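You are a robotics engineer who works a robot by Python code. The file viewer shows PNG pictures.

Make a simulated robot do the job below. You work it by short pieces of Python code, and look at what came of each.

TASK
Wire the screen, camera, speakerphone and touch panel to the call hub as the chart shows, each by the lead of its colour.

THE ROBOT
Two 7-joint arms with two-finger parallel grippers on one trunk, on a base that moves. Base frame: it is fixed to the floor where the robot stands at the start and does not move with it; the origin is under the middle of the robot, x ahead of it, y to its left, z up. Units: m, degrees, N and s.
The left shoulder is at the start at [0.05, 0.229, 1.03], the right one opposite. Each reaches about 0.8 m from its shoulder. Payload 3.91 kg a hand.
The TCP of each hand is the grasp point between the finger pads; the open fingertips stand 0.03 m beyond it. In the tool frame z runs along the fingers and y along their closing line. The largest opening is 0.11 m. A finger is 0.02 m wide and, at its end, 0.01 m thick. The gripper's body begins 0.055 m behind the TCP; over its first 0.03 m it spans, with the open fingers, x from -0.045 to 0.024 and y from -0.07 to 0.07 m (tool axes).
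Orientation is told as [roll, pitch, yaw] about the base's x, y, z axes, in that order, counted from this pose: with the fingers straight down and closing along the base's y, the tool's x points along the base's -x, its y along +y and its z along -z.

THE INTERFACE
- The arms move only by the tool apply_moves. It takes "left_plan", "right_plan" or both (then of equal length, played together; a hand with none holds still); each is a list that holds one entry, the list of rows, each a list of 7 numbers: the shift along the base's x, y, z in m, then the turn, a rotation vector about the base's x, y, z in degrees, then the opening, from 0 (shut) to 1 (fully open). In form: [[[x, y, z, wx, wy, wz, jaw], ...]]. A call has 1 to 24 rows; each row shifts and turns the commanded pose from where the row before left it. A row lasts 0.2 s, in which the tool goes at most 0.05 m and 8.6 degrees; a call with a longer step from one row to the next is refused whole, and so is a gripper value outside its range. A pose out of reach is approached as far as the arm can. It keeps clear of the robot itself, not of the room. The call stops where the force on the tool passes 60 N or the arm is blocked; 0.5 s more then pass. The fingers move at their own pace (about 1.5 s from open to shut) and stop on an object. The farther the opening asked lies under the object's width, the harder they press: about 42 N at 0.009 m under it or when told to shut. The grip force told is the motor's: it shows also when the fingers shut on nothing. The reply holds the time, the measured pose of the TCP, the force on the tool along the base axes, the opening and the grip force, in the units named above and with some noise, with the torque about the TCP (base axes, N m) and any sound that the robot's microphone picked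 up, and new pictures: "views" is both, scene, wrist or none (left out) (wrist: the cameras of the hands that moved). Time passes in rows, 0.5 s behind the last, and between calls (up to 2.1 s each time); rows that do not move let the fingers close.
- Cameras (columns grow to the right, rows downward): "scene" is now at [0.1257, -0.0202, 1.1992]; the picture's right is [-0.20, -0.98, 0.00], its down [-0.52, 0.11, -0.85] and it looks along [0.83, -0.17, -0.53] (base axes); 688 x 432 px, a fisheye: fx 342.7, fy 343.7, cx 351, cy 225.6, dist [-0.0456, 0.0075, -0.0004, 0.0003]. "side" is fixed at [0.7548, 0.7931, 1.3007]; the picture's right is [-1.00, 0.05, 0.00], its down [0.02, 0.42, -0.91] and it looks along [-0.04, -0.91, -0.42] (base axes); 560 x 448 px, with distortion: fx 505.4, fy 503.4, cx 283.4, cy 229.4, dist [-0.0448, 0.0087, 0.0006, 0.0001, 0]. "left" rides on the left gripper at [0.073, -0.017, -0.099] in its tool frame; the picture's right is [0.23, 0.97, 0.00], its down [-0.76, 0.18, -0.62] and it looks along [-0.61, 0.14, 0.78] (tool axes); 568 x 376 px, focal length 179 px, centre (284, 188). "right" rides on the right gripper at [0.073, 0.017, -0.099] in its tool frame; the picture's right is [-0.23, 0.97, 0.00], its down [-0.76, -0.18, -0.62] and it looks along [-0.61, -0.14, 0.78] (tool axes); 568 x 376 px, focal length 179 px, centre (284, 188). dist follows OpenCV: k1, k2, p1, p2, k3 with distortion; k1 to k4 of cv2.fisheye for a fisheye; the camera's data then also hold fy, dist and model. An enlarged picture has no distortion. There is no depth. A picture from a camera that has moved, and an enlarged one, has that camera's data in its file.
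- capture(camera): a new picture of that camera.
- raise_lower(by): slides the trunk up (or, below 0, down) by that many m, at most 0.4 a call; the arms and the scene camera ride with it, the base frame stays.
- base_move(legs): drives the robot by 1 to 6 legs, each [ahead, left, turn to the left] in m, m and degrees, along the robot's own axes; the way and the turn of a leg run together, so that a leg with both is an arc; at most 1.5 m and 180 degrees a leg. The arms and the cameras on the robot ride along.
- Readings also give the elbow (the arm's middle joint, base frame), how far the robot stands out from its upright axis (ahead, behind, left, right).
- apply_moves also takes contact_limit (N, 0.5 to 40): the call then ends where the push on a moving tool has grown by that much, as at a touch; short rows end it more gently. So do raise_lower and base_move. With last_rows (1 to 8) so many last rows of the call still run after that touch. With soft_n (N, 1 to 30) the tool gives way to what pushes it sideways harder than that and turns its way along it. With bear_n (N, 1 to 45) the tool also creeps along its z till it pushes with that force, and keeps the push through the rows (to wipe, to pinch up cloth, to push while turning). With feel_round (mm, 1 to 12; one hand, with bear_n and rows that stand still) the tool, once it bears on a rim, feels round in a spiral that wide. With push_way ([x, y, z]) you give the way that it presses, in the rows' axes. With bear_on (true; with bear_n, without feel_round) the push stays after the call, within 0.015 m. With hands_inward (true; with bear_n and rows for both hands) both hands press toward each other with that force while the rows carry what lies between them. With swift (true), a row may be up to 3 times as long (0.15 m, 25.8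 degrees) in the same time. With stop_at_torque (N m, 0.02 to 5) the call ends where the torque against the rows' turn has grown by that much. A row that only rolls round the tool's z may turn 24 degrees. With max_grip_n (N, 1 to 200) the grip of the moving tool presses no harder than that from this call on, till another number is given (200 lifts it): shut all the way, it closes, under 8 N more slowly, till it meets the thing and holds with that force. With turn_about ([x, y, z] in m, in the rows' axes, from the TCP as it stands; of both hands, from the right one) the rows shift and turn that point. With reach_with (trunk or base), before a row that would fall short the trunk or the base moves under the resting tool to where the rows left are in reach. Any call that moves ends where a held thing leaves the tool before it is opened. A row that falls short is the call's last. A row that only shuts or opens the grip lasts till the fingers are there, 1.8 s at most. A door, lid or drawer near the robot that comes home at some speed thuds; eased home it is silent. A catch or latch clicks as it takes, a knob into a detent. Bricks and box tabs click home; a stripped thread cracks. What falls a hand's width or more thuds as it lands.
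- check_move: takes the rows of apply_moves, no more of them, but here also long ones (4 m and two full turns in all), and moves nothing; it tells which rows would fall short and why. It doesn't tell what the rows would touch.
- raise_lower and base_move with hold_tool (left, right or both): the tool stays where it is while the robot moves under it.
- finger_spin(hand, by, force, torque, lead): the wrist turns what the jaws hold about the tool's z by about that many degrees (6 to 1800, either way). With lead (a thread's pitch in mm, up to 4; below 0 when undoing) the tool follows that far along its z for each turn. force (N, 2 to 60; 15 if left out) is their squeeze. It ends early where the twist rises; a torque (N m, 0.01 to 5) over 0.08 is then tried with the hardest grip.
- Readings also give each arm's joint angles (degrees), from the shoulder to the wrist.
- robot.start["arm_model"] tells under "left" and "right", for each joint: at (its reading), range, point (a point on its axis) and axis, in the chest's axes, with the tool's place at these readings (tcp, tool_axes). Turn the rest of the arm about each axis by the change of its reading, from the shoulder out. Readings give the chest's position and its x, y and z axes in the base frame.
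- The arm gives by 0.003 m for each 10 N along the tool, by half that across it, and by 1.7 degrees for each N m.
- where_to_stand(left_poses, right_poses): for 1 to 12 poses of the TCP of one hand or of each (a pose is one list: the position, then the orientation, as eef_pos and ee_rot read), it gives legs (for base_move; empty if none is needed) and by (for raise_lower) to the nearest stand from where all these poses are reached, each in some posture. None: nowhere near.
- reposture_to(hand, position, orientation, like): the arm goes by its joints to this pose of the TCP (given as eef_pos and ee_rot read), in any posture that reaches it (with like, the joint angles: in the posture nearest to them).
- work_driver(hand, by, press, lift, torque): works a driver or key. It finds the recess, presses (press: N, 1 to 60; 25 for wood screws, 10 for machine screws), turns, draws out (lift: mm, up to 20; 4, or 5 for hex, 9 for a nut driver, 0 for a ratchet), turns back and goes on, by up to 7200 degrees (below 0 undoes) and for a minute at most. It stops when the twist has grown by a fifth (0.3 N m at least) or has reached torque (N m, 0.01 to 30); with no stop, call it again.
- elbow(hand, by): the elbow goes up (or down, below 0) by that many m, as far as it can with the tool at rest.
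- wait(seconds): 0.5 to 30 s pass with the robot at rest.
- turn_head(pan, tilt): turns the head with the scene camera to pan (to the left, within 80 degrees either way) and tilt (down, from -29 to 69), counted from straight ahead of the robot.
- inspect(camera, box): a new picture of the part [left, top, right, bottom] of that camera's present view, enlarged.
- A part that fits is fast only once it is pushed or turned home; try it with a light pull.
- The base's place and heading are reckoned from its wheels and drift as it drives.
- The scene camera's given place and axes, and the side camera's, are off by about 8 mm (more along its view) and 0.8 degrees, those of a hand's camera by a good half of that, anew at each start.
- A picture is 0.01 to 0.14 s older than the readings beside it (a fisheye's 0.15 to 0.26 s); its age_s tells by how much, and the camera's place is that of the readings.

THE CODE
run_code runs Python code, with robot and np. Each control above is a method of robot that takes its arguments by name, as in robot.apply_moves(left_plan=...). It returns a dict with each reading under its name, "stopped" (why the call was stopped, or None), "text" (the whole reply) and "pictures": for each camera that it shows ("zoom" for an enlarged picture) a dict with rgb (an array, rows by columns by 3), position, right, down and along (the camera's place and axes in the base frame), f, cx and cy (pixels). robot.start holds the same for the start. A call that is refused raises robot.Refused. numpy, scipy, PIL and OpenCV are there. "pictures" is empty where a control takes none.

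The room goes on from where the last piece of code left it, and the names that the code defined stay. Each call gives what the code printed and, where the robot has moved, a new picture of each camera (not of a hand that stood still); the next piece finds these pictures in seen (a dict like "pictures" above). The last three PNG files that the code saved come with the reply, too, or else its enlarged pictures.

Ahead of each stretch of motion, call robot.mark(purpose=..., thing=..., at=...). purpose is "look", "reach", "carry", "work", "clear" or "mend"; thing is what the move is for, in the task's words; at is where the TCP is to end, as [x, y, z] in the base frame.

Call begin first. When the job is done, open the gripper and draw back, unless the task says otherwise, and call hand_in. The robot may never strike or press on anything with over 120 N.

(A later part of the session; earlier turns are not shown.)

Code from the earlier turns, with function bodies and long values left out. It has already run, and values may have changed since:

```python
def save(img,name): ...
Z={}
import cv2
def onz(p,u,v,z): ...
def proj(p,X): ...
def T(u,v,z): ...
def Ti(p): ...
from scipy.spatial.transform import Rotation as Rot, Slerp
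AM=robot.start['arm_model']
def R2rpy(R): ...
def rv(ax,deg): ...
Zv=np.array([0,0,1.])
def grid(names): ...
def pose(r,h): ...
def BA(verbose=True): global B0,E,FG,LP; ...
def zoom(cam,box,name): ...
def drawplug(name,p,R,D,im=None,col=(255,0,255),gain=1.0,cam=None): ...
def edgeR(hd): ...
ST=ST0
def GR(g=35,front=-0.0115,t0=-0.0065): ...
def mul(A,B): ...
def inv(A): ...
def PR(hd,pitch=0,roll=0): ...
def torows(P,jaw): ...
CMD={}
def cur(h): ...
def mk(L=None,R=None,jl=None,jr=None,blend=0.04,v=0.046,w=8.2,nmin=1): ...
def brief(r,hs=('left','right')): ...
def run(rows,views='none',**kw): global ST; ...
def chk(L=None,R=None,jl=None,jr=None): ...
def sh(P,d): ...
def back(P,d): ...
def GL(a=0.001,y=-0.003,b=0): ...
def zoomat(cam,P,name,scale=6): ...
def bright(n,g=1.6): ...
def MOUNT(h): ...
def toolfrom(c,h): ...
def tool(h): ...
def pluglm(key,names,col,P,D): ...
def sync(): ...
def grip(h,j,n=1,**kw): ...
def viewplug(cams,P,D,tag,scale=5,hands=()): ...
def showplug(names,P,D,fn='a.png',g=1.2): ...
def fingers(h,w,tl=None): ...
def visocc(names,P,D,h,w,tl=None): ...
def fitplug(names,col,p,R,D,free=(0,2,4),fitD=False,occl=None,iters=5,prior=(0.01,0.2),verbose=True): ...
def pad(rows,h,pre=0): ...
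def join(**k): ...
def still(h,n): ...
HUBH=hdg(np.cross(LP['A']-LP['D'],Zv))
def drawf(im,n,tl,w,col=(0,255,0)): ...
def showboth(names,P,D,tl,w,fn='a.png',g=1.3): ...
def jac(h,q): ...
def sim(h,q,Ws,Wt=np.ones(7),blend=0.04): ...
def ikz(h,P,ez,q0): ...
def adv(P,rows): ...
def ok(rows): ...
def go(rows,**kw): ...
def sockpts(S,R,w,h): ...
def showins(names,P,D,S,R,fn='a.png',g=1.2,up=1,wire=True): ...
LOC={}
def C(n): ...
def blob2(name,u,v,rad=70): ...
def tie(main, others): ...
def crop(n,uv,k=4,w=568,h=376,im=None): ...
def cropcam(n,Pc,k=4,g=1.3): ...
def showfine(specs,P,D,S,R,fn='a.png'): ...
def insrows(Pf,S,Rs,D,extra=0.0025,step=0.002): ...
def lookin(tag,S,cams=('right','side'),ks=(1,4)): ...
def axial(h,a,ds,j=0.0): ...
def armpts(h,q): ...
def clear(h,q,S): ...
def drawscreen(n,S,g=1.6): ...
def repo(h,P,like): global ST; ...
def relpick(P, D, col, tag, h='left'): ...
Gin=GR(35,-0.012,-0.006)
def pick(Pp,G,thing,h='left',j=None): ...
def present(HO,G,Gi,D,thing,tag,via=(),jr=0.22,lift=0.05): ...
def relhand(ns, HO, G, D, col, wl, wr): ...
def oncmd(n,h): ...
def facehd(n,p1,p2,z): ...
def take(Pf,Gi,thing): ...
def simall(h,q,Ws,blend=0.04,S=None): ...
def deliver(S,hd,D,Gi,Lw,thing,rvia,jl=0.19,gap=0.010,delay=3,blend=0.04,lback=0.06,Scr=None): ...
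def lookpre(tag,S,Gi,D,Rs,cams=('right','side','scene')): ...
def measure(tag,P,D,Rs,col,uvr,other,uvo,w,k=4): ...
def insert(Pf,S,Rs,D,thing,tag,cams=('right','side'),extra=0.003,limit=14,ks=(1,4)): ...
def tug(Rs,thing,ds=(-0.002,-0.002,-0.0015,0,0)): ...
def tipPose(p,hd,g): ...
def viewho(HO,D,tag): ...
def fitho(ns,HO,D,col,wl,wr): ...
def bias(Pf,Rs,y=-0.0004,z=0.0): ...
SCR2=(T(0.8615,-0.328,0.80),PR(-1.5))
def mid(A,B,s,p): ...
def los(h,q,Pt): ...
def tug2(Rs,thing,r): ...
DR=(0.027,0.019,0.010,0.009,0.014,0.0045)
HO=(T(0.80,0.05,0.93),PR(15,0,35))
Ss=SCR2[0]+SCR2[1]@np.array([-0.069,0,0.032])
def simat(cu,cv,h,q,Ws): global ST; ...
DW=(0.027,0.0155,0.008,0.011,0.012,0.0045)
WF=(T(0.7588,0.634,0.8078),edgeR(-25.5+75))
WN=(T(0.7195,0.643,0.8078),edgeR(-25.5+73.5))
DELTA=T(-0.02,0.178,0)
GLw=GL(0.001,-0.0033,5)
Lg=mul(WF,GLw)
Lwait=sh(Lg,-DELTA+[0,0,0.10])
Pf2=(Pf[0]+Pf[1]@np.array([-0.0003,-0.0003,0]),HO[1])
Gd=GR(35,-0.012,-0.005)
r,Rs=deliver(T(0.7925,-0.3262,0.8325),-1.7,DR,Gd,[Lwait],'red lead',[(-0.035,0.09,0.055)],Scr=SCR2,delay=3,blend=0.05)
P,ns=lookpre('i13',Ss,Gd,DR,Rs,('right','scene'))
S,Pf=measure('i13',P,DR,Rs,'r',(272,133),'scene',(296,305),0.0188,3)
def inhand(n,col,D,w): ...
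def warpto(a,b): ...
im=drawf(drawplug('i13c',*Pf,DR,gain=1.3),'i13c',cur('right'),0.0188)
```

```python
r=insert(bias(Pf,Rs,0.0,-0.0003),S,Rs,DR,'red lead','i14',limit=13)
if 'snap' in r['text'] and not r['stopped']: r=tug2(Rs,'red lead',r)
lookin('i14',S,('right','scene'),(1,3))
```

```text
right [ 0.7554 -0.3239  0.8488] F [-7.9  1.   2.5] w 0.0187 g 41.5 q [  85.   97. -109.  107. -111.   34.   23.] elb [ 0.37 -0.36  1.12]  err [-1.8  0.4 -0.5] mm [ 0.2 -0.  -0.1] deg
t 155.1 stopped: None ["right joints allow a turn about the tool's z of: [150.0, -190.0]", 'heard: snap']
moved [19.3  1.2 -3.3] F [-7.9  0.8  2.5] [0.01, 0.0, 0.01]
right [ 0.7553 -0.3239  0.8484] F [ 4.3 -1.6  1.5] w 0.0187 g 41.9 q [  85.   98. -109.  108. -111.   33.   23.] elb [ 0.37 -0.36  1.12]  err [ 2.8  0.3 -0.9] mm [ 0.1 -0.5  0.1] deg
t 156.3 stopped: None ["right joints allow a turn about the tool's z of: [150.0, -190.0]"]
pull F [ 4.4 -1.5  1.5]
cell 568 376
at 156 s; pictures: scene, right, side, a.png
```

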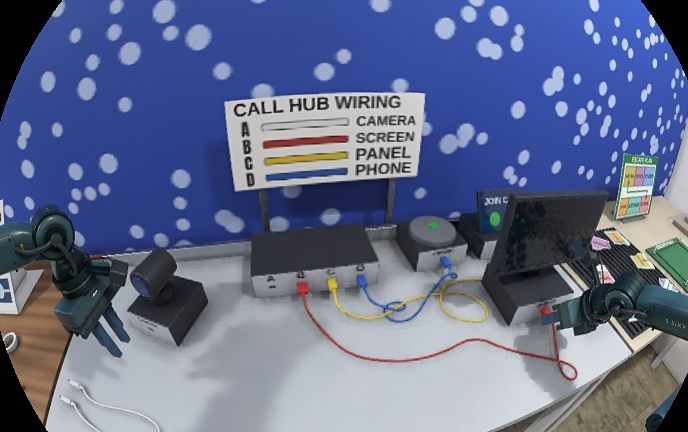

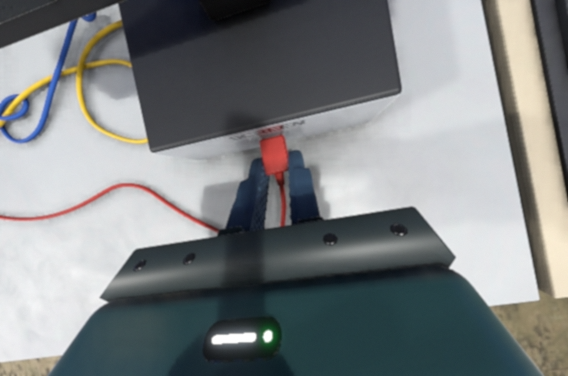

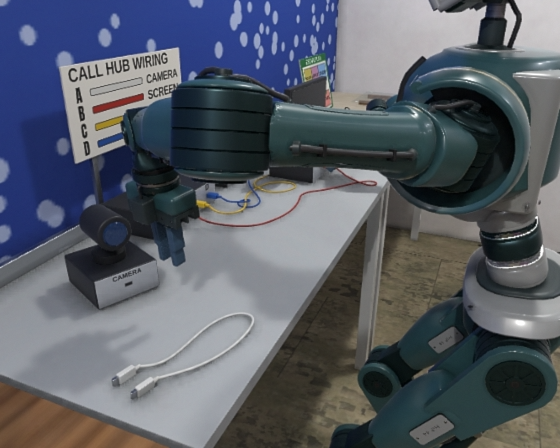

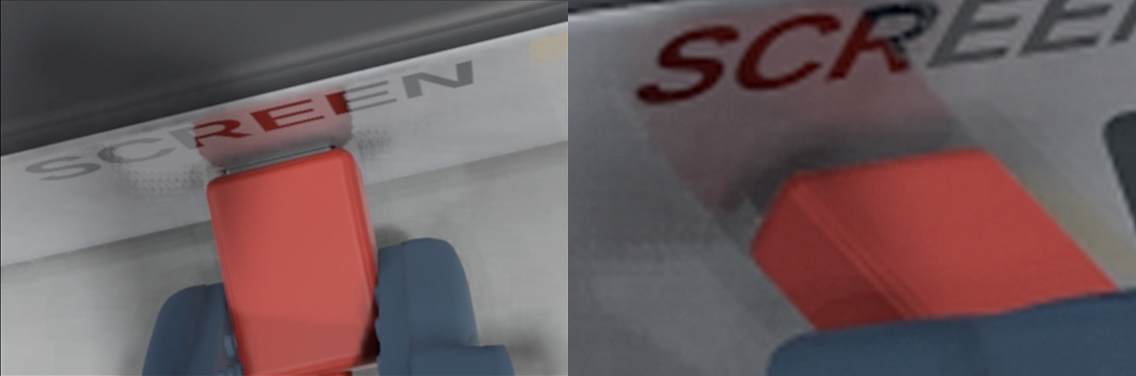

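```python
HO=(T(0.785,0.43,0.945),PR(12,0,35));Rho=mul(HO,Gin)
Rw=sh(back(Rho,0.12),-DELTA+T(0.01,-0.06,0))
WR=[back(cur('right'),0.07),Rw];simall('right',ST['right_joint angles'],WR,0.05,SCR2)
robot.mark(purpose='clear',thing='red lead',at=list(WR[0][0]))
r=grip('right',0.27)
r=go(mk(None,WR,jr=lambda s:0.27 if s<0.4 else 0.235,blend=0.05))
ch0=(np.array(r['chest position']),np.array(r['chest axes']));print(ch0,r['robot x, y, heading'],r['stands out'])
robot.mark(purpose='reach',thing='white lead',at=list(Lg[0]))
r=robot.base_move(legs=[[-0.02,0.178,0.0]]);ST=r
ch1=(np.array(r['chest position']),np.array(r['chest axes']));print(ch1,r['robot x, y, heading'],r['stopped'])
for h in('left','right'): print(h,Ti(CMD[h][0]+DELTA),Ti(tool(h)[0]),Ti(np.array(r[h+'_eef_pos'])),np.degrees(Rot.from_matrix(tool(h)[1]@CMD[h][1].T).as_rotvec()))
```

```text
right end q [  98.   58.  -88.  138. -109.   52.   90.] margin 3 j6min 33 screen clearance 0.104 elbow [ 0.57 -0.3   1.15]
right [ 0.754  -0.3251  0.8484] F [ 0.3 -0.7  0.1] w 0.0298 g 0.1 q [  85.   97. -109.  108. -112.   33.   24.] elb [ 0.37 -0.36  1.12]  err [ 1.5 -0.9 -0.9] mm [ 0.1 -0.5 -0. ] deg
t 157.3 stopped: None ["right joints allow a turn about the tool's z of: [150.0, -190.0]"]
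right [0.7251 0.1042 1.042 ] F [-0.7  0.1  0.3] w 0.0257 g 0.1 q [  97.   58.  -88.  138. -109.   53.   90.] elb [ 0.57 -0.3   1.15]  err [ 0.  -0.1  1.3] mm [-0.   0.  -0.1] deg
t 160.4 stopped: None ["right joints allow a turn about the tool's z of: [80.0, -290.0]"]
(array([0.3819, 0.0166, 1.1272]), array([[ 0.9062, -0.4229,  0.    ],
       [ 0.4229,  0.9062,  0.    ],
       [ 0.    ,  0.    ,  1.    ]])) [0.3781, 0.015, -25.2] [0.507, 0.295, 0.551, 0.539]
(array([0.4369, 0.1797, 1.128 ]), array([[ 0.9071, -0.421 , -0.0001],
       [ 0.421 ,  0.9071,  0.0005],
       [-0.0001, -0.0005,  1.    ]])) [0.4394, 0.1788, -24.7] None
left [0.7597 0.6375 0.9344] [0.7575 0.6288 0.9332] [0.7583 0.6287 0.9337] [-0.3161  0.2087  0.2933]
right [0.705  0.2823 1.0407] [0.7042 0.2766 1.0422] [0.7038 0.2769 1.0418] [-0.1052 -0.004   0.117 ]
at 163 s; pictures: scene, right, left, side
```

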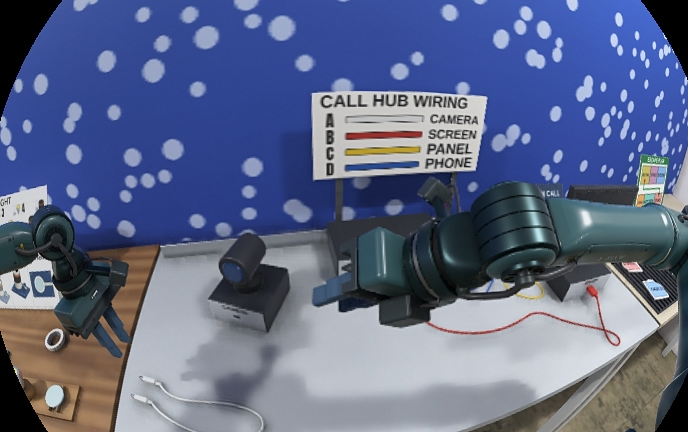

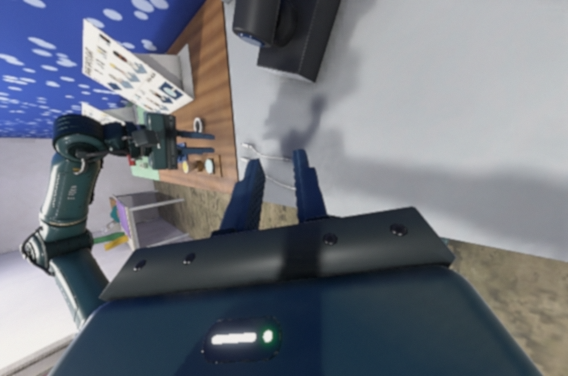

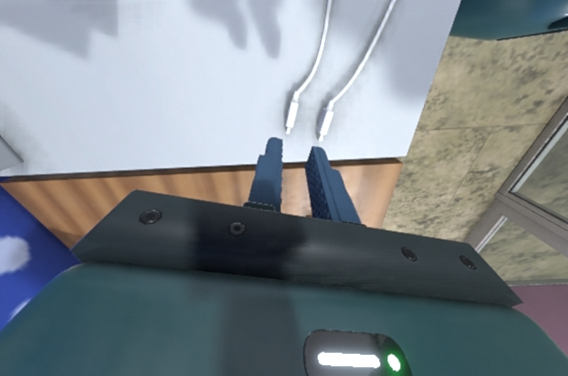

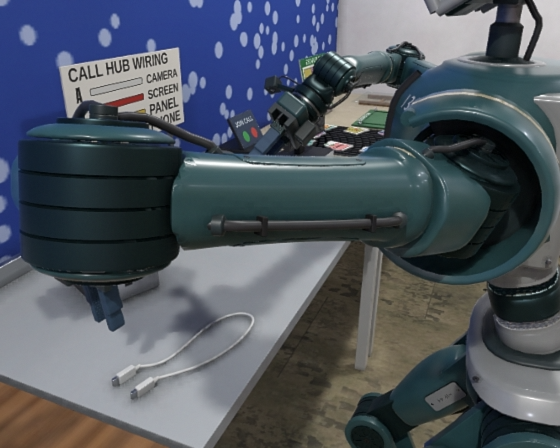

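```python
for h in('left','right'):
    t=tool(h);p,R=pose(ST,h);CMD[h]=((t[0]+p)/2,Slerp([0,1],Rot.from_matrix([t[1],R]))(0.5).as_matrix())
zoomat('left',(WF[0]+WN[0])/2-0.01*WF[1][:,0],'p8',6);oncmd('p8','left');zoomat('scene',(WF[0]+WN[0])/2,'w3',6);zoomat('scene',LP['cam'],'w4',5);zoomat('right',LP['cam'],'w5',4);oncmd('w5','right')
DW=(0.0262,0.0155,0.0078,0.009,0.012,0.0045)
WF=(T(0.7586,0.6332,0.8078),edgeR(-25.5+75));WN=(T(0.7193,0.6422,0.8078),edgeR(-25.5+73.5))
Z['op8']=dict(rgb=drawplug('p8',*WN,DW,im=drawplug('p8',*WF,DW)));Z['ow3']=dict(rgb=drawplug('w3',*WN,DW,im=drawplug('w3',*WF,DW)))
save(grid(['op8','p8','w5']),'a.png');save(grid(['ow3','w4']),'b.png');print(proj(C('w4'),LP['cam']),proj(C('w5'),LP['cam']))
```

```text
cell 568 376
cell 688 688
[367.962  321.1139] [283.1934 186.5133]
at 163 s; pictures: a.png, b.png
```

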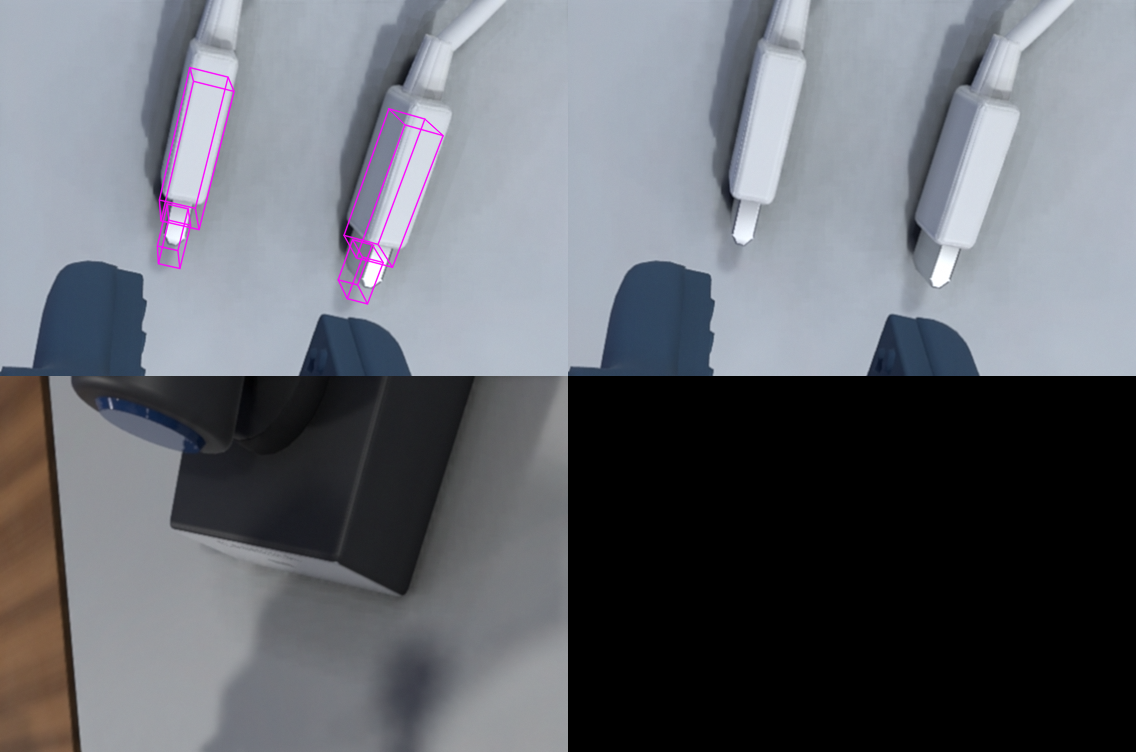

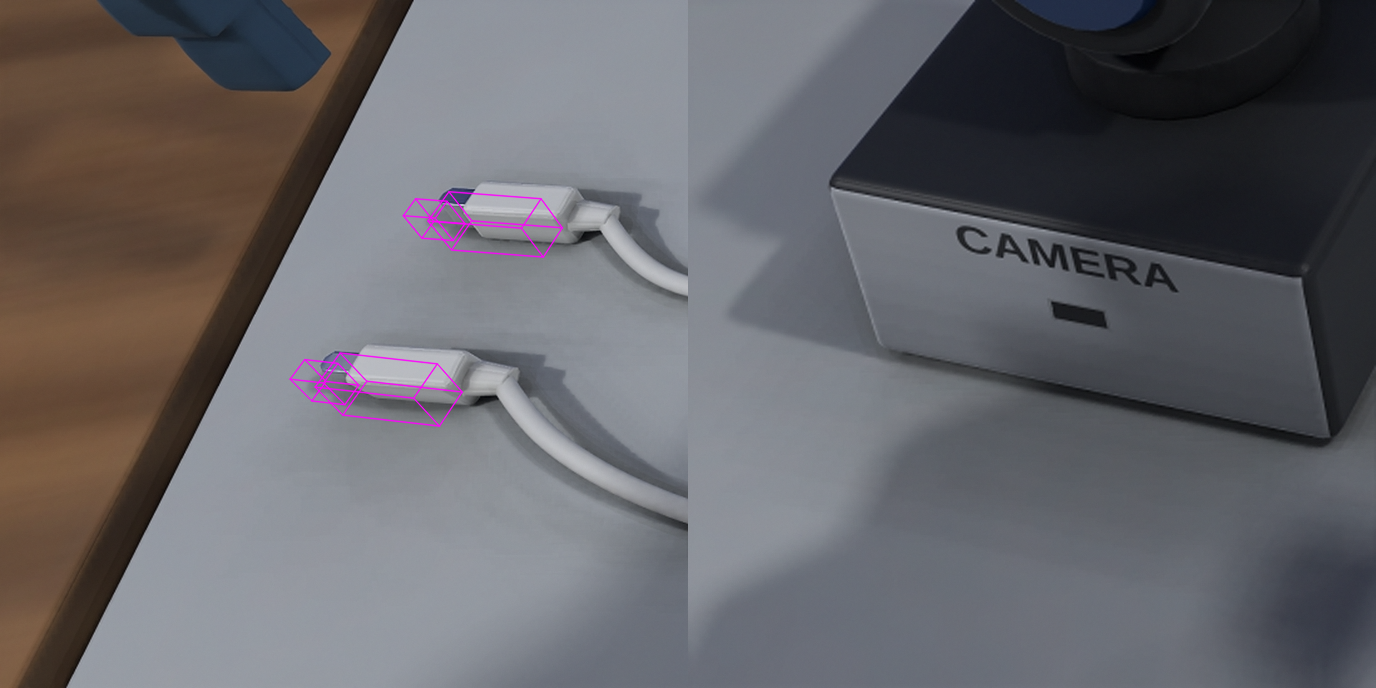

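```python
def topplug(n,f,b,z,zc):
    F=onz(C(n),*f,z);B=onz(C(n),*b,z);a=F-B;L=np.linalg.norm(a);hd=np.degrees(np.arctan2(a[1],a[0]));p=(F+B)/2+a/L*DW[0]/2;p[2]=zc
    print(Ti(p),round(hd+25.5,1),'len',round(L,4));return p,edgeR(hd)
WF=topplug('p8',(183,202),(217,53),0.815,0.8078);WN=topplug('p8',(389,247),(428,102),0.815,0.8078)
Sc=onz(C('w4'),*blob2('w4',391,314,50),0.8315);print('cam',Ti(Sc),Ti(LP['cam']),facehd('w4',(143,188),(613,278),0.8587),facehd('w4',(192,343),(641,437),0.803))
DRIFT=Sc-LP['cam'];DRIFT[2]=0
Lg=mul(WF,GLw);robot.mark(purpose='reach',thing='white lead',at=list(Lg[0]))
r=go(mk([sh(Lg,[0,0,0.025])],v=0.03))
zoomat('left',WF[0]-0.012*WF[1][:,0],'p9',6);oncmd('p9','left')
save(np.hstack([drawplug('p9',*WF,DW),Z['p9']['rgb']]),'a.png')
```

```text
[0.7577 0.6284 0.8078] 75.8 len 0.0274
[0.7163 0.6387 0.8078] 79.6 len 0.0276
w4 blob 853 391.0 314.4
cam [0.8835 0.445  0.8315] [0.8832 0.4501 0.8307] -23.763541271518587 -24.198892381498602
left [0.7591 0.6335 0.8589] F [ 0.1 -0.5  0.2] w 0.0207 g 0.1 q [ 103.   56. -122.  103.  -82.   66.  -62.] elb [0.55 0.83 1.16]  err [ 0.5  1.6 -0.5] mm [ 0.2 -0.1 -0.1] deg
t 163.8 stopped: None ["left joints allow a turn about the tool's z of: [110.0, -240.0]"]
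at 164 s; pictures: scene, left, side, a.png
```

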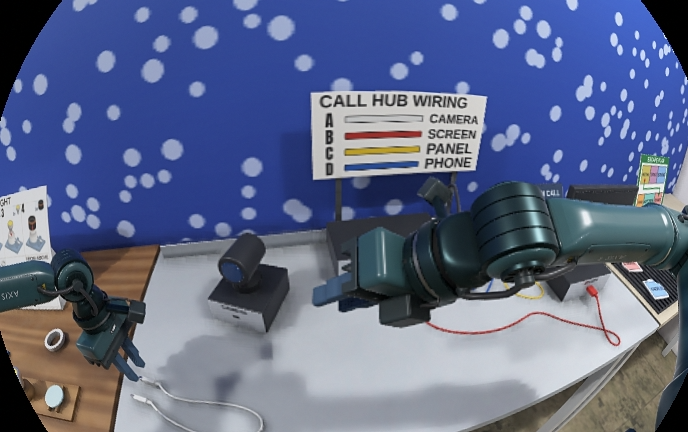

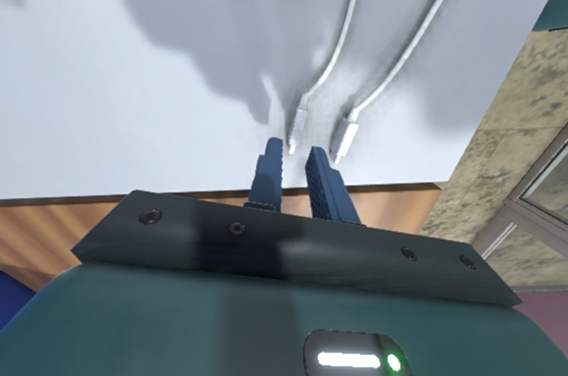

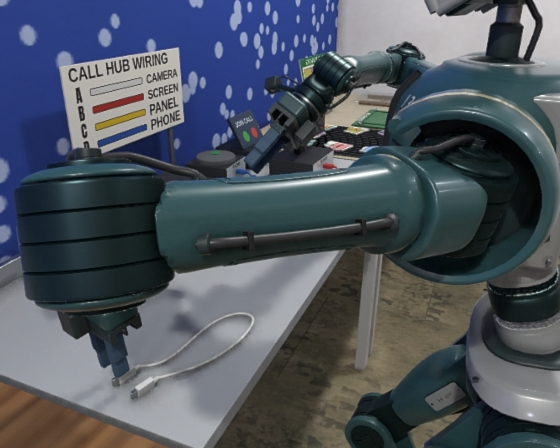

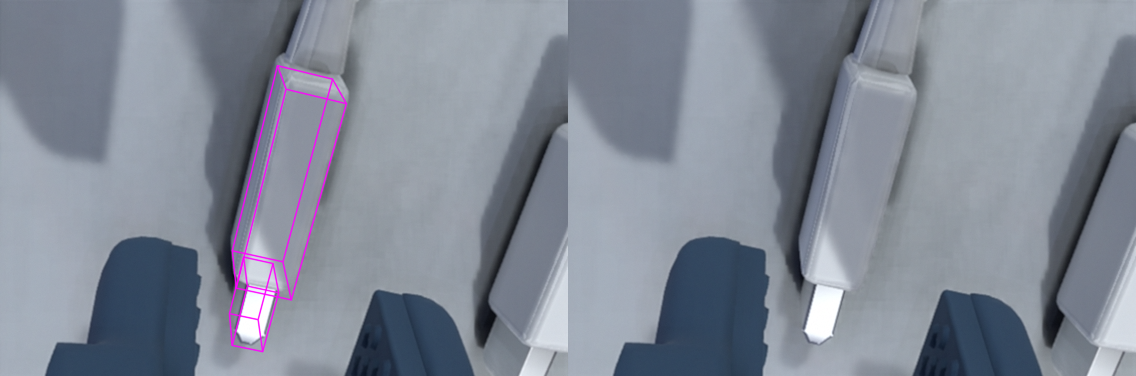

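```python
DW=(0.027,0.0155,0.008,0.009,0.012,0.0045)
WF=(WF[0]-0.0007*WF[1][:,0],WF[1]);Lg=mul(WF,GLw)
HO=(T(0.785,0.42,0.94),PR(12,0,35));Lho=mul(HO,GLw);Rho=mul(HO,Gin)
robot.mark(purpose='reach',thing='white lead',at=list(Lg[0]))
r=go(mk([Lg],v=0.015))
if r['stopped'] or np.linalg.norm(r['left_force'])>4: raise RuntimeError('touch')
r=grip('left',0.0)
WL=[sh(cur('left'),T(0,0,0.06)),Lho];WR=[back(Rho,0.09),back(Rho,0.035)]
simall('left',ST['left_joint angles'],WL);q=simall('right',ST['right_joint angles'],WR)
Rc=mul((Sc,PR(-23.9)),Gin);print(sim('right',q,[Rho,sh(Rc,T(-0.06,0.02,0.03)),Rc]))
robot.mark(purpose='carry',thing='white lead',at=list(Lho[0]))
r=go(mk(WL,WR,blend=0.05))
ns=viewho(HO,DW,'h9')
save(grid([n for n in ns]),'b.png');save(np.hstack([drawf(drawplug(n,*HO,DW,gain=1.1),n,cur(h),w) for n,h,w in zip(ns,('right','left'),(0.0257,0.008))]),'a.png')
```

```text
left [0.7595 0.6326 0.8333] F [-0.1 -0.2  0.4] w 0.0207 g 0.0 q [ 101.   54. -124.  101.  -84.   62.  -62.] elb [0.56 0.83 1.15]  err [ 1.1  1.4 -1.1] mm [ 0.  -0.2  0. ] deg
t 164.9 stopped: None ["left joints allow a turn about the tool's z of: [110.0, -230.0]"]
left [0.7596 0.6325 0.8333] F [-0.3 -0.3 -0.8] w 0.0076 g 42.2 q [ 101.   54. -124.  101.  -84.   62.  -62.] elb [0.56 0.83 1.15]  err [ 1.2  1.3 -1.1] mm [ 0.  -0.2  0. ] deg
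t 165.9 stopped: None ["left joints allow a turn about the tool's z of: [110.0, -230.0]"]
left end q [  84.   52.  -94.  104.  -52.   41. -142.] margin 23 j6min 40 screen clearance 9 elbow [0.56 0.82 1.11]
right end q [  88.   33.  -93.  125. -130.   54.  105.] margin 6 j6min 53 screen clearance 9 elbow [ 0.64 -0.03  1.12]
(array([  81.9043,  -15.9753, -104.679 ,   57.7615, -124.8164,   83.1778,  105.8371]), np.float64(7.024733636724239), np.float64(53.4404214565841))
left [0.7835 0.4442 0.9553] F [ 0.2 -1.3  0.6] w 0.0076 g 42.2 q [  83.   53.  -93.  103.  -53.   41. -142.] elb [0.57 0.82 1.1 ]  err [-0.5  2.1  0.1] mm [-0.2  0.1  0.2] deg
right [0.7341 0.3817 0.9794] F [-0.4 -0.4  0.1] w 0.0257 g 0.1 q [  88.   34.  -92.  126. -131.   55.  105.] elb [ 0.64 -0.03  1.12]  err [-0.3  0.2  0.7] mm [-0.  -0.1  0.1] deg
t 169.5 stopped: None ["left joints allow a turn about the tool's z of: [30.0, -360.0]", "right joints allow a turn about the tool's z of: [130.0, -340.0]"]
cell 568 376
at 170 s; pictures: scene, right, left, side, b.png, a.png
```

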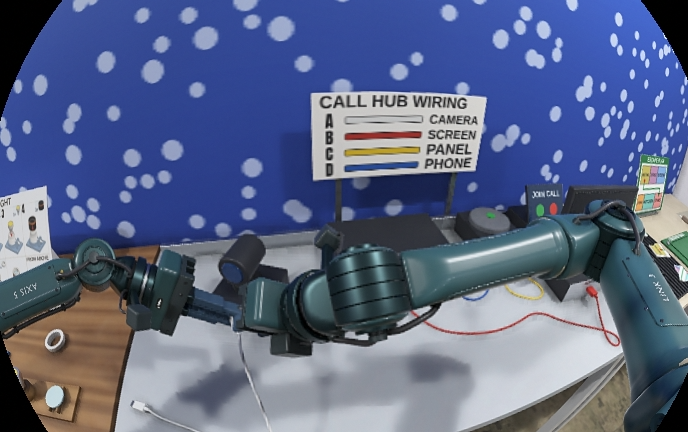

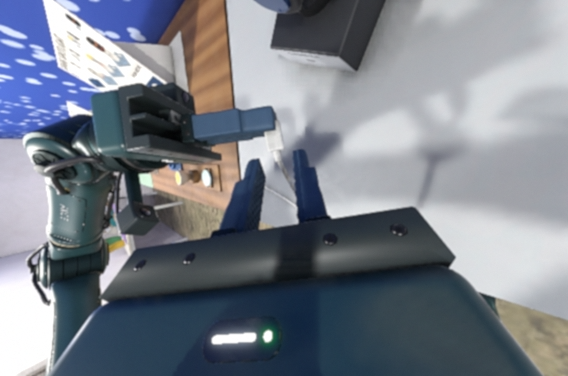

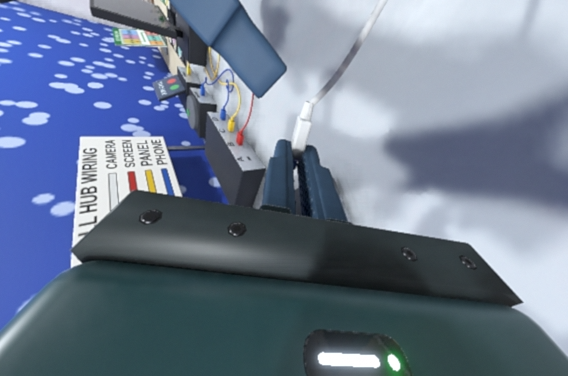

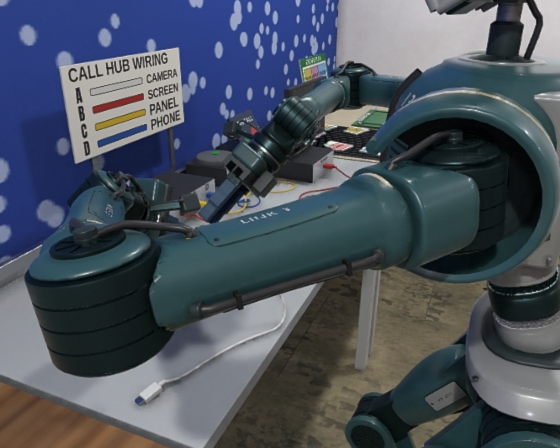

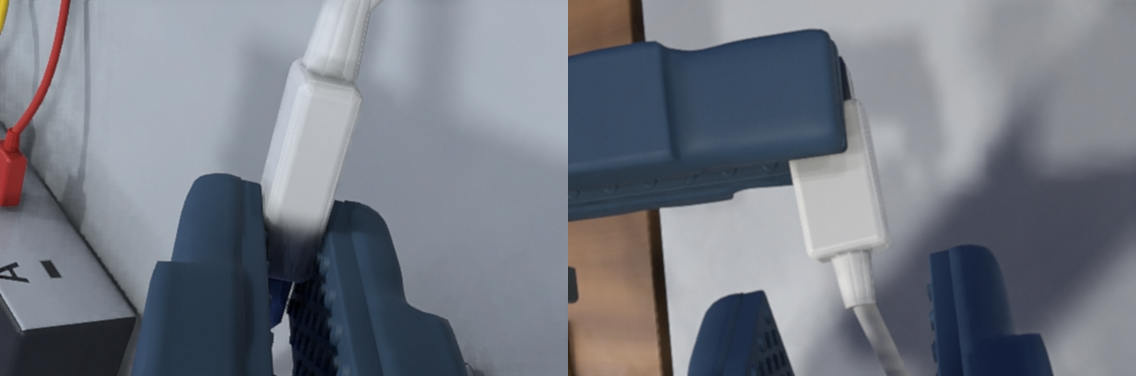

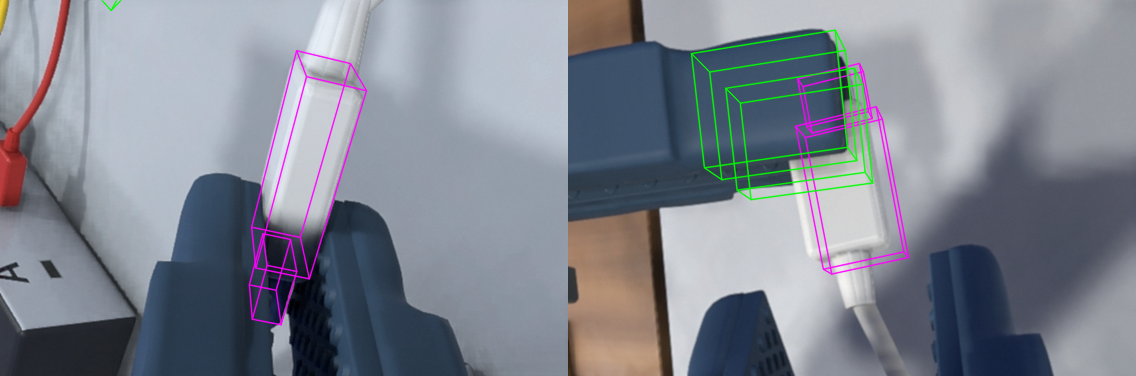

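```python
Pf2=(HO[0]+HO[1]@np.array([0.0025,0.0027,0]),HO[1])
ims=[drawf(drawplug(n,*Pf2,DW,gain=1.0),n,cur(h),w) for n,h,w in zip(['h9right','h9left'],('right','left'),(0.0257,0.0076))]
save(np.hstack(ims),'a.png')
save(np.hstack([Z['h9right']['rgb'],Z['h9left']['rgb']]),'b.png')
print(Z['h9right']['rgb'].shape)
```

```text
(376, 568, 3)
at 170 s; pictures: a.png, b.png
```

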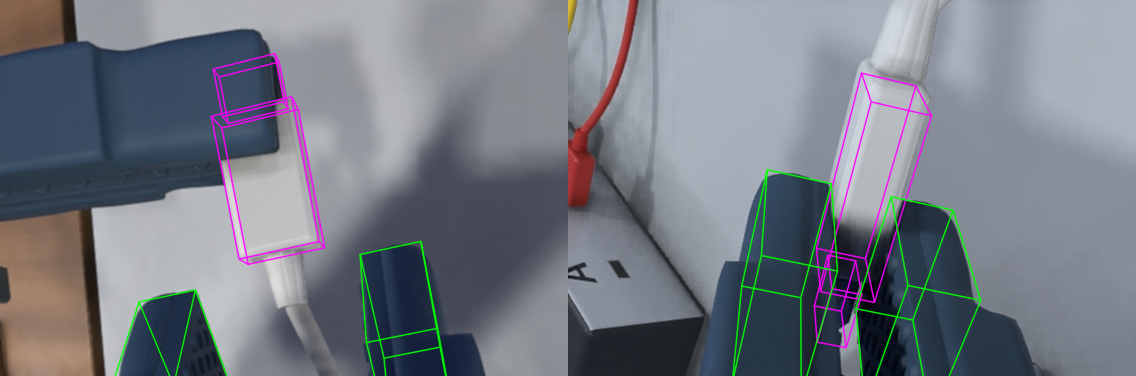

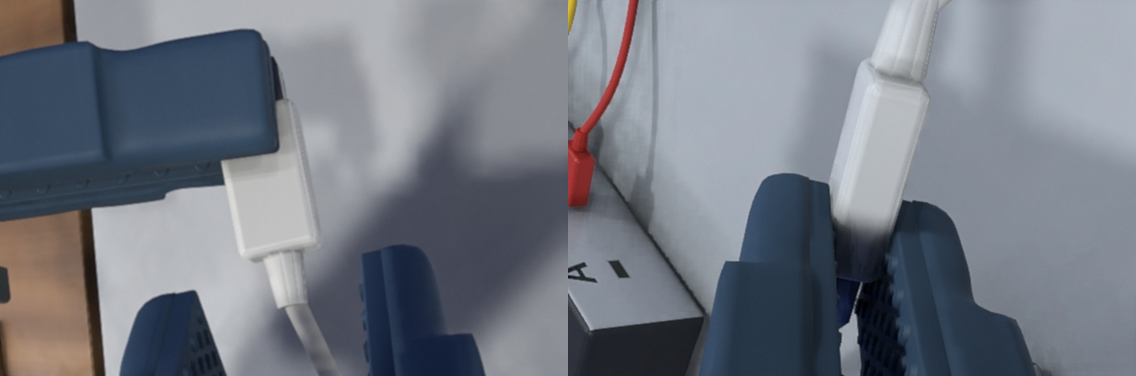

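```python
Pf2=(HO[0]+HO[1]@np.array([0.0018,0.0027,0]),HO[1])
r=take(Pf2,Gin,'white lead')
print(r['text'][:900])
```

```text
right [0.7513 0.4035 0.9559] F [-0.3 -0.3 -0.4] w 0.0257 g 0.1 q [  85.   29.  -94.  119. -134.   52.  105.] elb [ 0.65 -0.01  1.11]  err [-0.7 -0.8 -0.9] mm [-0.  -0.1 -0. ] deg
t 170.8 stopped: None ["right joints allow a turn about the tool's z of: [130.0, -340.0]"]
right [0.7506 0.4039 0.9573] F [0.2 0.2 0.2] w 0.0146 g 42.0 q [  85.   29.  -94.  119. -134.   53.  105.] elb [ 0.65 -0.01  1.11]  err [-1.3 -0.4  0.5] mm [-0.  -0.1 -0. ] deg
t 171.3 stopped: None ["right joints allow a turn about the tool's z of: [130.0, -340.0]"]
left F [-0.3, 0.5, -0.8]
t: 171.3
left_eef_pos: [0.8984, 0.0636, 0.9551]
left_ee_rot: [-55.2, 3.0, -17.5]
left_force: [-0.3, 0.5, -0.8]
left_mean force: [0.03, -0.27, -0.73]
left_moment: [-0.02, -0.01, 0.0]
left_width: 0.0076
left_grasp_force: 41.7
left_joint angles: [82.7, 52.5, -93.0, 103.3, -52.6, 40.9, -142.7]
left_elbow: [0.8622, 0.4926, 1.1023]
right_eef_pos: [0.8514, 0.0414, 0.9573]
right_ee_rot: [-40.5, 28.1, 144.6]
right_force: [0.3, 0.1, 0.2]
right_mean force: [-0.05, 0.16, 0.11]
right_moment: [-0.02, -0.01, -0.01]
right_width: 0.0146
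right_grasp_force: 42.0
right_joint angles: [85.0, 28.7, -94.1, 119.2, -134.1, 52.7, 104.8]
right_elbow: [0.5867, -0.2881, 1.1063]
right joints allow a turn about the tool's z of: [130.0, -340.0]
trunk travel left (down, up): [-0.348, 0.155]
robot x, y, heading: [0.4394, 0.1791, -24.7]
stands out: [0.51, 0.295, 0.526, 0.417]
chest position: [0.437, 0.1804, 1.131]
chest ax
at 171 s; pictures: scene, right, side
```

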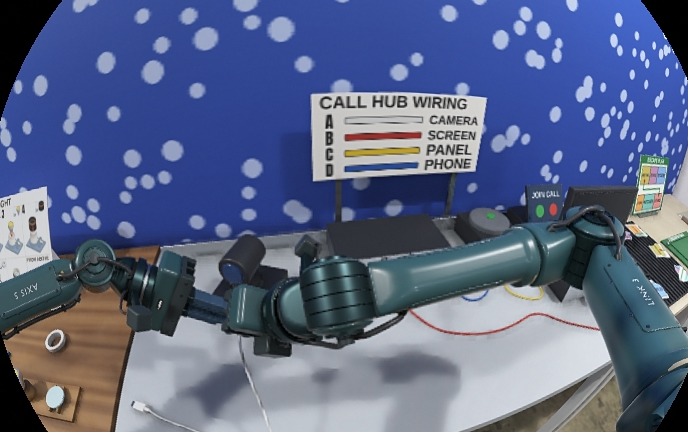

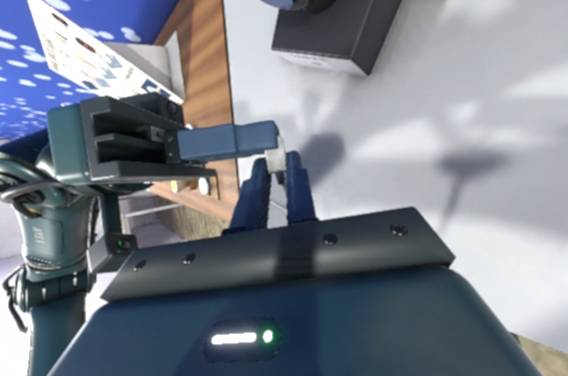

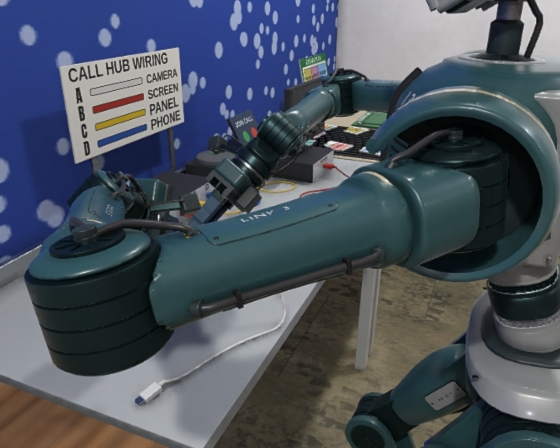

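```python
zoom('scene',[110,370,190,432],'w2s');zoom('side',[110,355,203,430],'w2d')
save(Z['w2s']['rgb'],'a.png');save(Z['w2d']['rgb'],'b.png')
print(Z['w2s']['rgb'].shape,Z['w2d']['rgb'].shape)
print(Ti(np.array(robot.start['left_eef_pos'])),robot.start['left_eef_pos'],robot.start['left_ee_rot'],robot.start['left_joint angles'],robot.start['right_joint angles'])
print(AM['left']['range'],AM['right']['range'])
```

```text
(688, 688, 3) (445, 560, 3)
[0.3427 0.2361 1.0599] [0.411, 0.0656, 1.0599] [0.0, -0.1, 0.2] [113.0, 23.0, -79.0, 91.6, -67.2, 108.4, -105.4] [118.9, 51.4, -77.9, 108.8, -59.2, 115.2, -113.5]
[[-66.0, 170.0], [-23.0, 147.0], [-147.0, 147.0], [2.0, 144.0], [-164.0, 164.0], [-115.0, 115.0], [-172.0, 172.0]] [[-66.0, 170.0], [-23.0, 147.0], [-147.0, 147.0], [2.0, 144.0], [-164.0, 164.0], [-115.0, 115.0], [-172.0, 172.0]]
at 171 s; pictures: a.png, b.png
```

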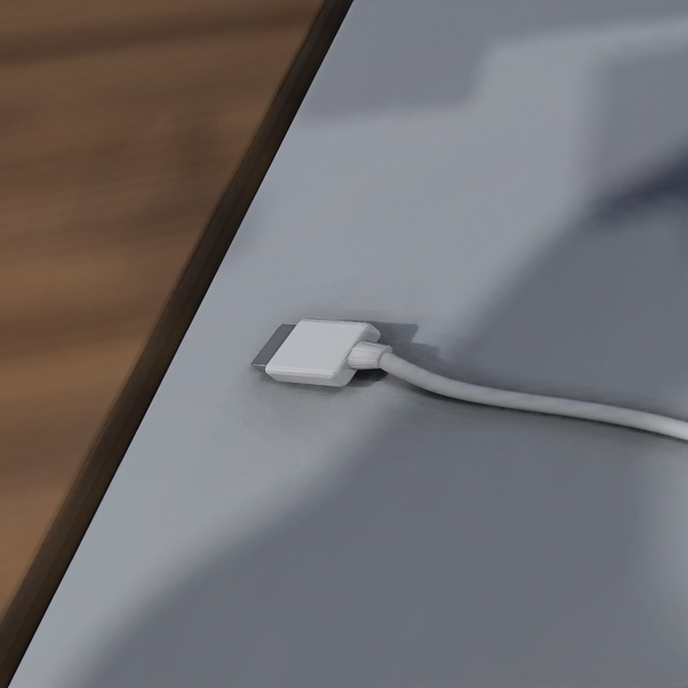

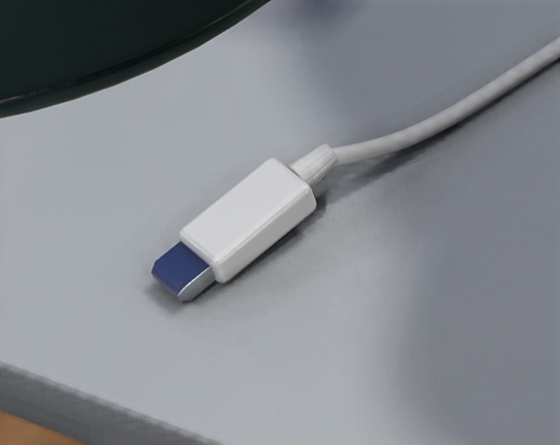

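```python
a=topplug('w2d',(198,246),(291,172),0.808,0.804);b=topplug('w2s',(284,346),(351,350),0.808,0.804)
print(Ti(np.array(ST['chest position'])),ST['chest position'])
qr=ST['right_joint angles'];ql=ST['left_joint angles']
Rsc=PR(-23.9);Rin=mul((Sc-(DW[3]+0.01)*Rsc[:,0],Rsc),Gin)
q1,m,j=sim('right',qr,[Rin]);print('right at camera',q1.round(),m,j)
SA=T(0.9765,0.1985,0.8325);RsA=PR(HUBH)
for g in (25,35):
  G=GR(g,-0.010,-0.003+0.01*np.sin(np.radians(g)))
  for hd in (65,):
    P2=(T(0.71,0.655,0.804),PR(hd));Pg=mul(P2,G)
    q2,m,j=sim('right',q1,[back(Rin,0.06),sh(Pg,[0,0,0.06]),Pg]);print(g,'right at plug2',q2.round(),round(m),round(j),[Ti(x).round(2) for x in armpts('right',q2)])
    Ain=mul((SA-0.019*RsA[:,0],RsA),G)
    q3,m,j=sim('right',q2,[sh(Pg,[0,0,0.06]),sh(Ain,T(-0.06,0.02,0.03)),Ain]);print(g,'right at A',q3.round(),round(m),round(j))
```

```text
[0.7074 0.6452 0.804 ] 80.1 len 0.0287
[0.7088 0.643  0.804 ] 76.0 len 0.0222
[0.3168 0.351  1.131 ] [0.437, 0.1804, 1.131]
right at camera [  81.  -16. -104.   60. -126.   85.  108.] 6.620446604203529 52.70000000000008
25 right at plug2 [  77.  -22. -102.   65. -110.   56.   29.] 1 56 [array([0.37, 0.12, 1.13]), array([0.64, 0.26, 1.07]), array([0.66, 0.55, 1.  ]), array([0.7 , 0.63, 0.83])]
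25 right at A [  85.   31. -100.   80. -114.   62.   58.] 1 56
35 right at plug2 [  80.  -17. -107.   74. -120.   45.   42.] 6 45 [array([0.37, 0.12, 1.13]), array([0.65, 0.24, 1.07]), array([0.65, 0.52, 0.99]), array([0.7 , 0.62, 0.83])]
35 right at A [  87.   33. -107.   88. -127.   55.   72.] 6 45
at 171 s; pictures: none, as the robot has not moved
```

```python
P2=(T(0.708,0.644,0.804),PR(79))
for g in (25,35):
    G=GR(g,-0.010,-0.003+0.01*np.sin(np.radians(g)));Pg=mul(P2,G);Ain=mul((SA-0.019*RsA[:,0],RsA),G)
    q2,m,j=sim('right',q1,[back(Rin,0.06),sh(Pg,[0,0,0.06]),Pg]);print(g,'right at plug2',q2.round(),round(m),round(j),[Ti(x).round(2) for x in armpts('right',q2)])
    q3,m,j=sim('right',q2,[sh(Pg,[0,0,0.06]),sh(Ain,T(-0.06,0.02,0.03)),Ain]);print(g,'right at A',q3.round(),round(m),round(j))
    rows=torows([cur('right'),Rin,back(Rin,0.06),sh(Pg,[0,0,0.06]),Pg],0.0)
    print(robot.check_move(right_plan=[rows])['text'][:600])
    # left, any posture
    best=[]
    rng=np.random.default_rng(0);rg=np.array(AM['left']['range'])
    for P_,nm in((Pg,'pick'),(Ain,'A')):
        sols=[]
        for k in range(14):
            q=ikz('left',P_,1.05,rng.uniform(rg[:,0]*0.8,rg[:,1]*0.8));q=(q+180)%360-180
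            p,R,_=jac('left',q);A=rv(Zv,-25.0)
            if np.linalg.norm(A@p+np.array(ST['chest position'])-P_[0])<0.002 and np.minimum(q-rg[:,0],rg[:,1]-q).min()>0: sols.append(tuple(q.round()))
        print(g,'left',nm,set(sols))
print('left now',ql,Ti(cur('left')[0]),R2rpy(cur('left')[1]))
```

```text
25 right at plug2 [  77.  -18. -101.   65. -102.   54.    9.] 5 54 [array([0.37, 0.12, 1.13]), array([0.65, 0.24, 1.06]), array([0.69, 0.53, 1.  ]), array([0.7 , 0.61, 0.83])]
25 right at A [  85.   31. -101.   80. -114.   61.   58.] 5 54
right hand would fall short: row 1, 2, 3, 4 (row 1: the arm would meet the other arm; short by 0.036 m and 12.0 degrees; the last pose is in reach with the trunk moved by 0.05 m; with reach_with the robot looks for a place from which the rows are in reach)
25 left pick {(np.float64(68.0), np.float64(49.0), np.float64(-89.0), np.float64(118.0), np.float64(56.0), np.float64(-104.0), np.float64(-33.0)), (np.float64(68.0), np.float64(49.0), np.float64(-89.0), np.float64(118.0), np.float64(-124.0), np.float64(104.0), np.float64(147.0))}
25 left A set()
35 right at plug2 [  79.  -13. -106.   74. -106.   40.   16.] 7 40 [array([0.37, 0.12, 1.13]), array([0.66, 0.21, 1.07]), array([0.68, 0.5 , 0.99]), array([0.7 , 0.61, 0.83])]
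35 right at A [  86.   33. -106.   88. -128.   56.   71.] 10 40
right hand would fall short: row 1, 2, 3, 4 (row 1: the arm would meet the other arm; short by 0.036 m and 12.0 degrees; the last pose is in reach with the trunk moved by 0.05 m; with reach_with the robot looks for a place from which the rows are in reach)
35 left pick {(np.float64(71.0), np.float64(43.0), np.float64(-96.0), np.float64(116.0), np.float64(-127.0), np.float64(111.0), np.float64(153.0)), (np.float64(71.0), np.float64(43.0), np.float64(-96.0), np.float64(116.0), np.float64(53.0), np.float64(-111.0), np.float64(-27.0))}
35 left A set()
left now [82.7, 52.5, -93.0, 103.3, -52.6, 40.9, -142.7] [0.784  0.4421 0.9552] [-55.1026   2.8654 -17.5992]
at 171 s; pictures: scene, side
```

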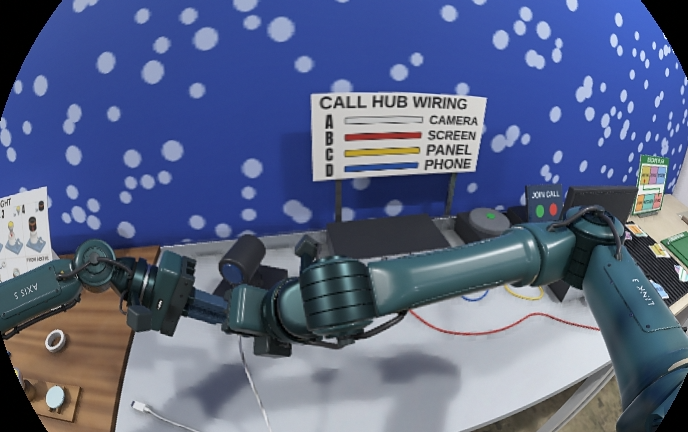

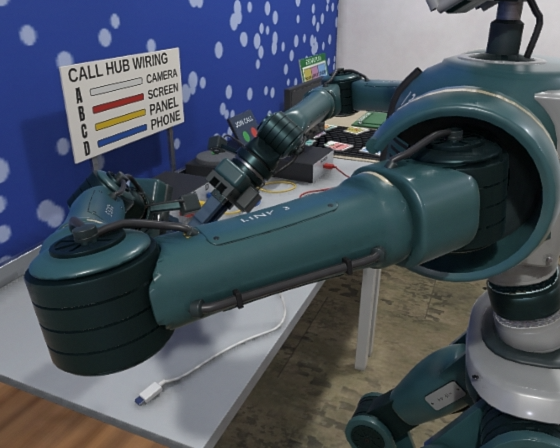

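```python
def camat(h,P):
    s=-1 if h=='left' else 1
    o=P[0]+P[1]@np.array([0.073,0.017*s,-0.099])
    r_=np.array([-0.23*s,0.97,0]);d_=np.array([-0.76,-0.18*s,-0.62]);a_=np.array([-0.61,-0.14*s,0.78])
    return o,[P[1]@x for x in(r_,d_,a_)]
def seeat(h,P,X_):
    o,(r_,d_,a_)=camat(h,P);x=X_-o;return np.round([284+179*(x@r_)/(x@a_),188+179*(x@d_)/(x@a_)]),round(np.linalg.norm(x),2)
L0=cur('left')
for (u,v,z) in [(0.72,0.74,0.98),(0.70,0.78,0.98),(0.74,0.76,0.96),(0.68,0.74,0.95)]:
  for hd,ro in [(12,35),(30,35),(45,35),(30,50)]:
    R=mul((np.zeros(3),PR(hd,0,ro)),GLw)[1];P=(T(u,v,z),R)
    q,m,j=sim('left',ql,[back(L0,0.06),P])
    print((u,v,z),hd,ro,q.round(),round(m),round(j),'elb',Ti(armpts('left',q)[1]).round(2),'wr',Ti(armpts('left',q)[2]).round(2),'losSc',min(los('left',q,Sc)),'losA',min(los('left',q,SA)),'cam',Ti(camat('left',P)[0]).round(2),seeat('left',P,Sc))
zoom('right',[0,60,280,260],'env');save(Z['env']['rgb'],'a.png')
```

```text
(0.72, 0.74, 0.98) 12 35 [  81.   86.  -88.   89.  -35.   79. -177.] -5 41 elb [0.41 0.89 1.12] wr [0.7  0.9  1.09] losSc 0.055 losA 0.088 cam [0.64 0.8  1.05] (array([248., 138.]), np.float64(0.48))
(0.72, 0.74, 0.98) 30 35 [  81.   94.  -90.  100.  -36.   61. -166.] 6 41 elb [0.36 0.89 1.13] wr [0.66 0.88 1.09] losSc 0.055 losA 0.089 cam [0.63 0.77 1.05] (array([251.,  92.]), np.float64(0.47))
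(0.72, 0.74, 0.98) 45 35 [  83.  100.  -92.  110.  -43.   46. -152.] 20 41 elb [0.33 0.89 1.13] wr [0.62 0.86 1.09] losSc 0.049 losA 0.086 cam [0.62 0.75 1.05] (array([260.,  46.]), np.float64(0.46))
(0.72, 0.74, 0.98) 30 50 [  90.   91.  -91.  103.  -55.   68. -148.] 24 41 elb [0.38 0.89 1.13] wr [0.67 0.85 1.12] losSc 0.032 losA 0.071 cam [0.64 0.76 1.07] (array([205.,  83.]), np.float64(0.46))
(0.7, 0.78, 0.98) 12 35 [  80.   89.  -88.   84.  -34.   85. -182.] -10 41 elb [0.39 0.89 1.13] wr [0.68 0.94 1.09] losSc 0.063 losA 0.093 cam [0.62 0.84 1.05] (array([241., 136.]), np.float64(0.52))
(0.7, 0.78, 0.98) 30 35 [  81.   98.  -90.   96.  -34.   67. -171.] 1 41 elb [0.34 0.89 1.13] wr [0.64 0.92 1.09] losSc 0.066 losA 0.096 cam [0.61 0.81 1.05] (array([243.,  87.]), np.float64(0.51))
(0.7, 0.78, 0.98) 45 35 [  83.  104.  -92.  105.  -38.   52. -160.] 12 41 elb [0.31 0.89 1.14] wr [0.6  0.9  1.09] losSc 0.064 losA 0.096 cam [0.6  0.79 1.05] (array([251.,  36.]), np.float64(0.5))
(0.7, 0.78, 0.98) 30 50 [  89.   95.  -90.   99.  -52.   73. -155.] 17 41 elb [0.35 0.89 1.13] wr [0.65 0.89 1.12] losSc 0.044 losA 0.078 cam [0.62 0.8  1.07] (array([194.,  76.]), np.float64(0.5))
(0.74, 0.76, 0.96) 12 35 [  78.   81.  -88.   79.  -34.   82. -182.] -10 41 elb [0.43 0.88 1.12] wr [0.72 0.92 1.07] losSc 0.061 losA 0.093 cam [0.66 0.82 1.03] (array([239., 127.]), np.float64(0.48))
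(0.74, 0.76, 0.96) 30 35 [  79.   90.  -90.   92.  -34.   63. -171.] 1 41 elb [0.38 0.89 1.13] wr [0.68 0.9  1.07] losSc 0.065 losA 0.096 cam [0.65 0.79 1.03] (array([243.,  76.]), np.float64(0.47))
(0.74, 0.76, 0.96) 45 35 [  80.   96.  -92.  102.  -38.   47. -159.] 13 41 elb [0.35 0.89 1.13] wr [0.64 0.88 1.07] losSc 0.064 losA 0.097 cam [0.64 0.77 1.03] (array([253.,  23.]), np.float64(0.45))
(0.74, 0.76, 0.96) 30 50 [  87.   88.  -92.   95.  -53.   68. -154.] 18 41 elb [0.39 0.89 1.13] wr [0.69 0.87 1.1 ] losSc 0.045 losA 0.081 cam [0.66 0.78 1.05] (array([194.,  65.]), np.float64(0.46))
(0.68, 0.74, 0.95) 12 35 [  77.   92.  -91.   95.  -34.   75. -183.] -11 41 elb [0.37 0.89 1.13] wr [0.66 0.9  1.06] losSc 0.068 losA 0.099 cam [0.6  0.8  1.02] (array([235., 152.]), np.float64(0.49))
(0.68, 0.74, 0.95) 30 35 [  78.  100.  -94.  106.  -34.   58. -173.] -1 41 elb [0.33 0.89 1.14] wr [0.62 0.88 1.06] losSc 0.071 losA 0.103 cam [0.59 0.77 1.02] (array([234., 104.]), np.float64(0.48))
(0.68, 0.74, 0.95) 45 35 [  80.  107.  -97.  115.  -39.   43. -161.] 11 41 elb [0.29 0.88 1.14] wr [0.58 0.86 1.06] losSc 0.07 losA 0.105 cam [0.58 0.75 1.02] (array([238.,  57.]), np.float64(0.47))
(0.68, 0.74, 0.95) 30 50 [  86.   98.  -93.  109.  -55.   64. -152.] 20 41 elb [0.34 0.89 1.13] wr [0.63 0.85 1.09] losSc 0.044 losA 0.082 cam [0.6  0.76 1.04] (array([187.,  97.]), np.float64(0.47))
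at 171 s; pictures: a.png
```

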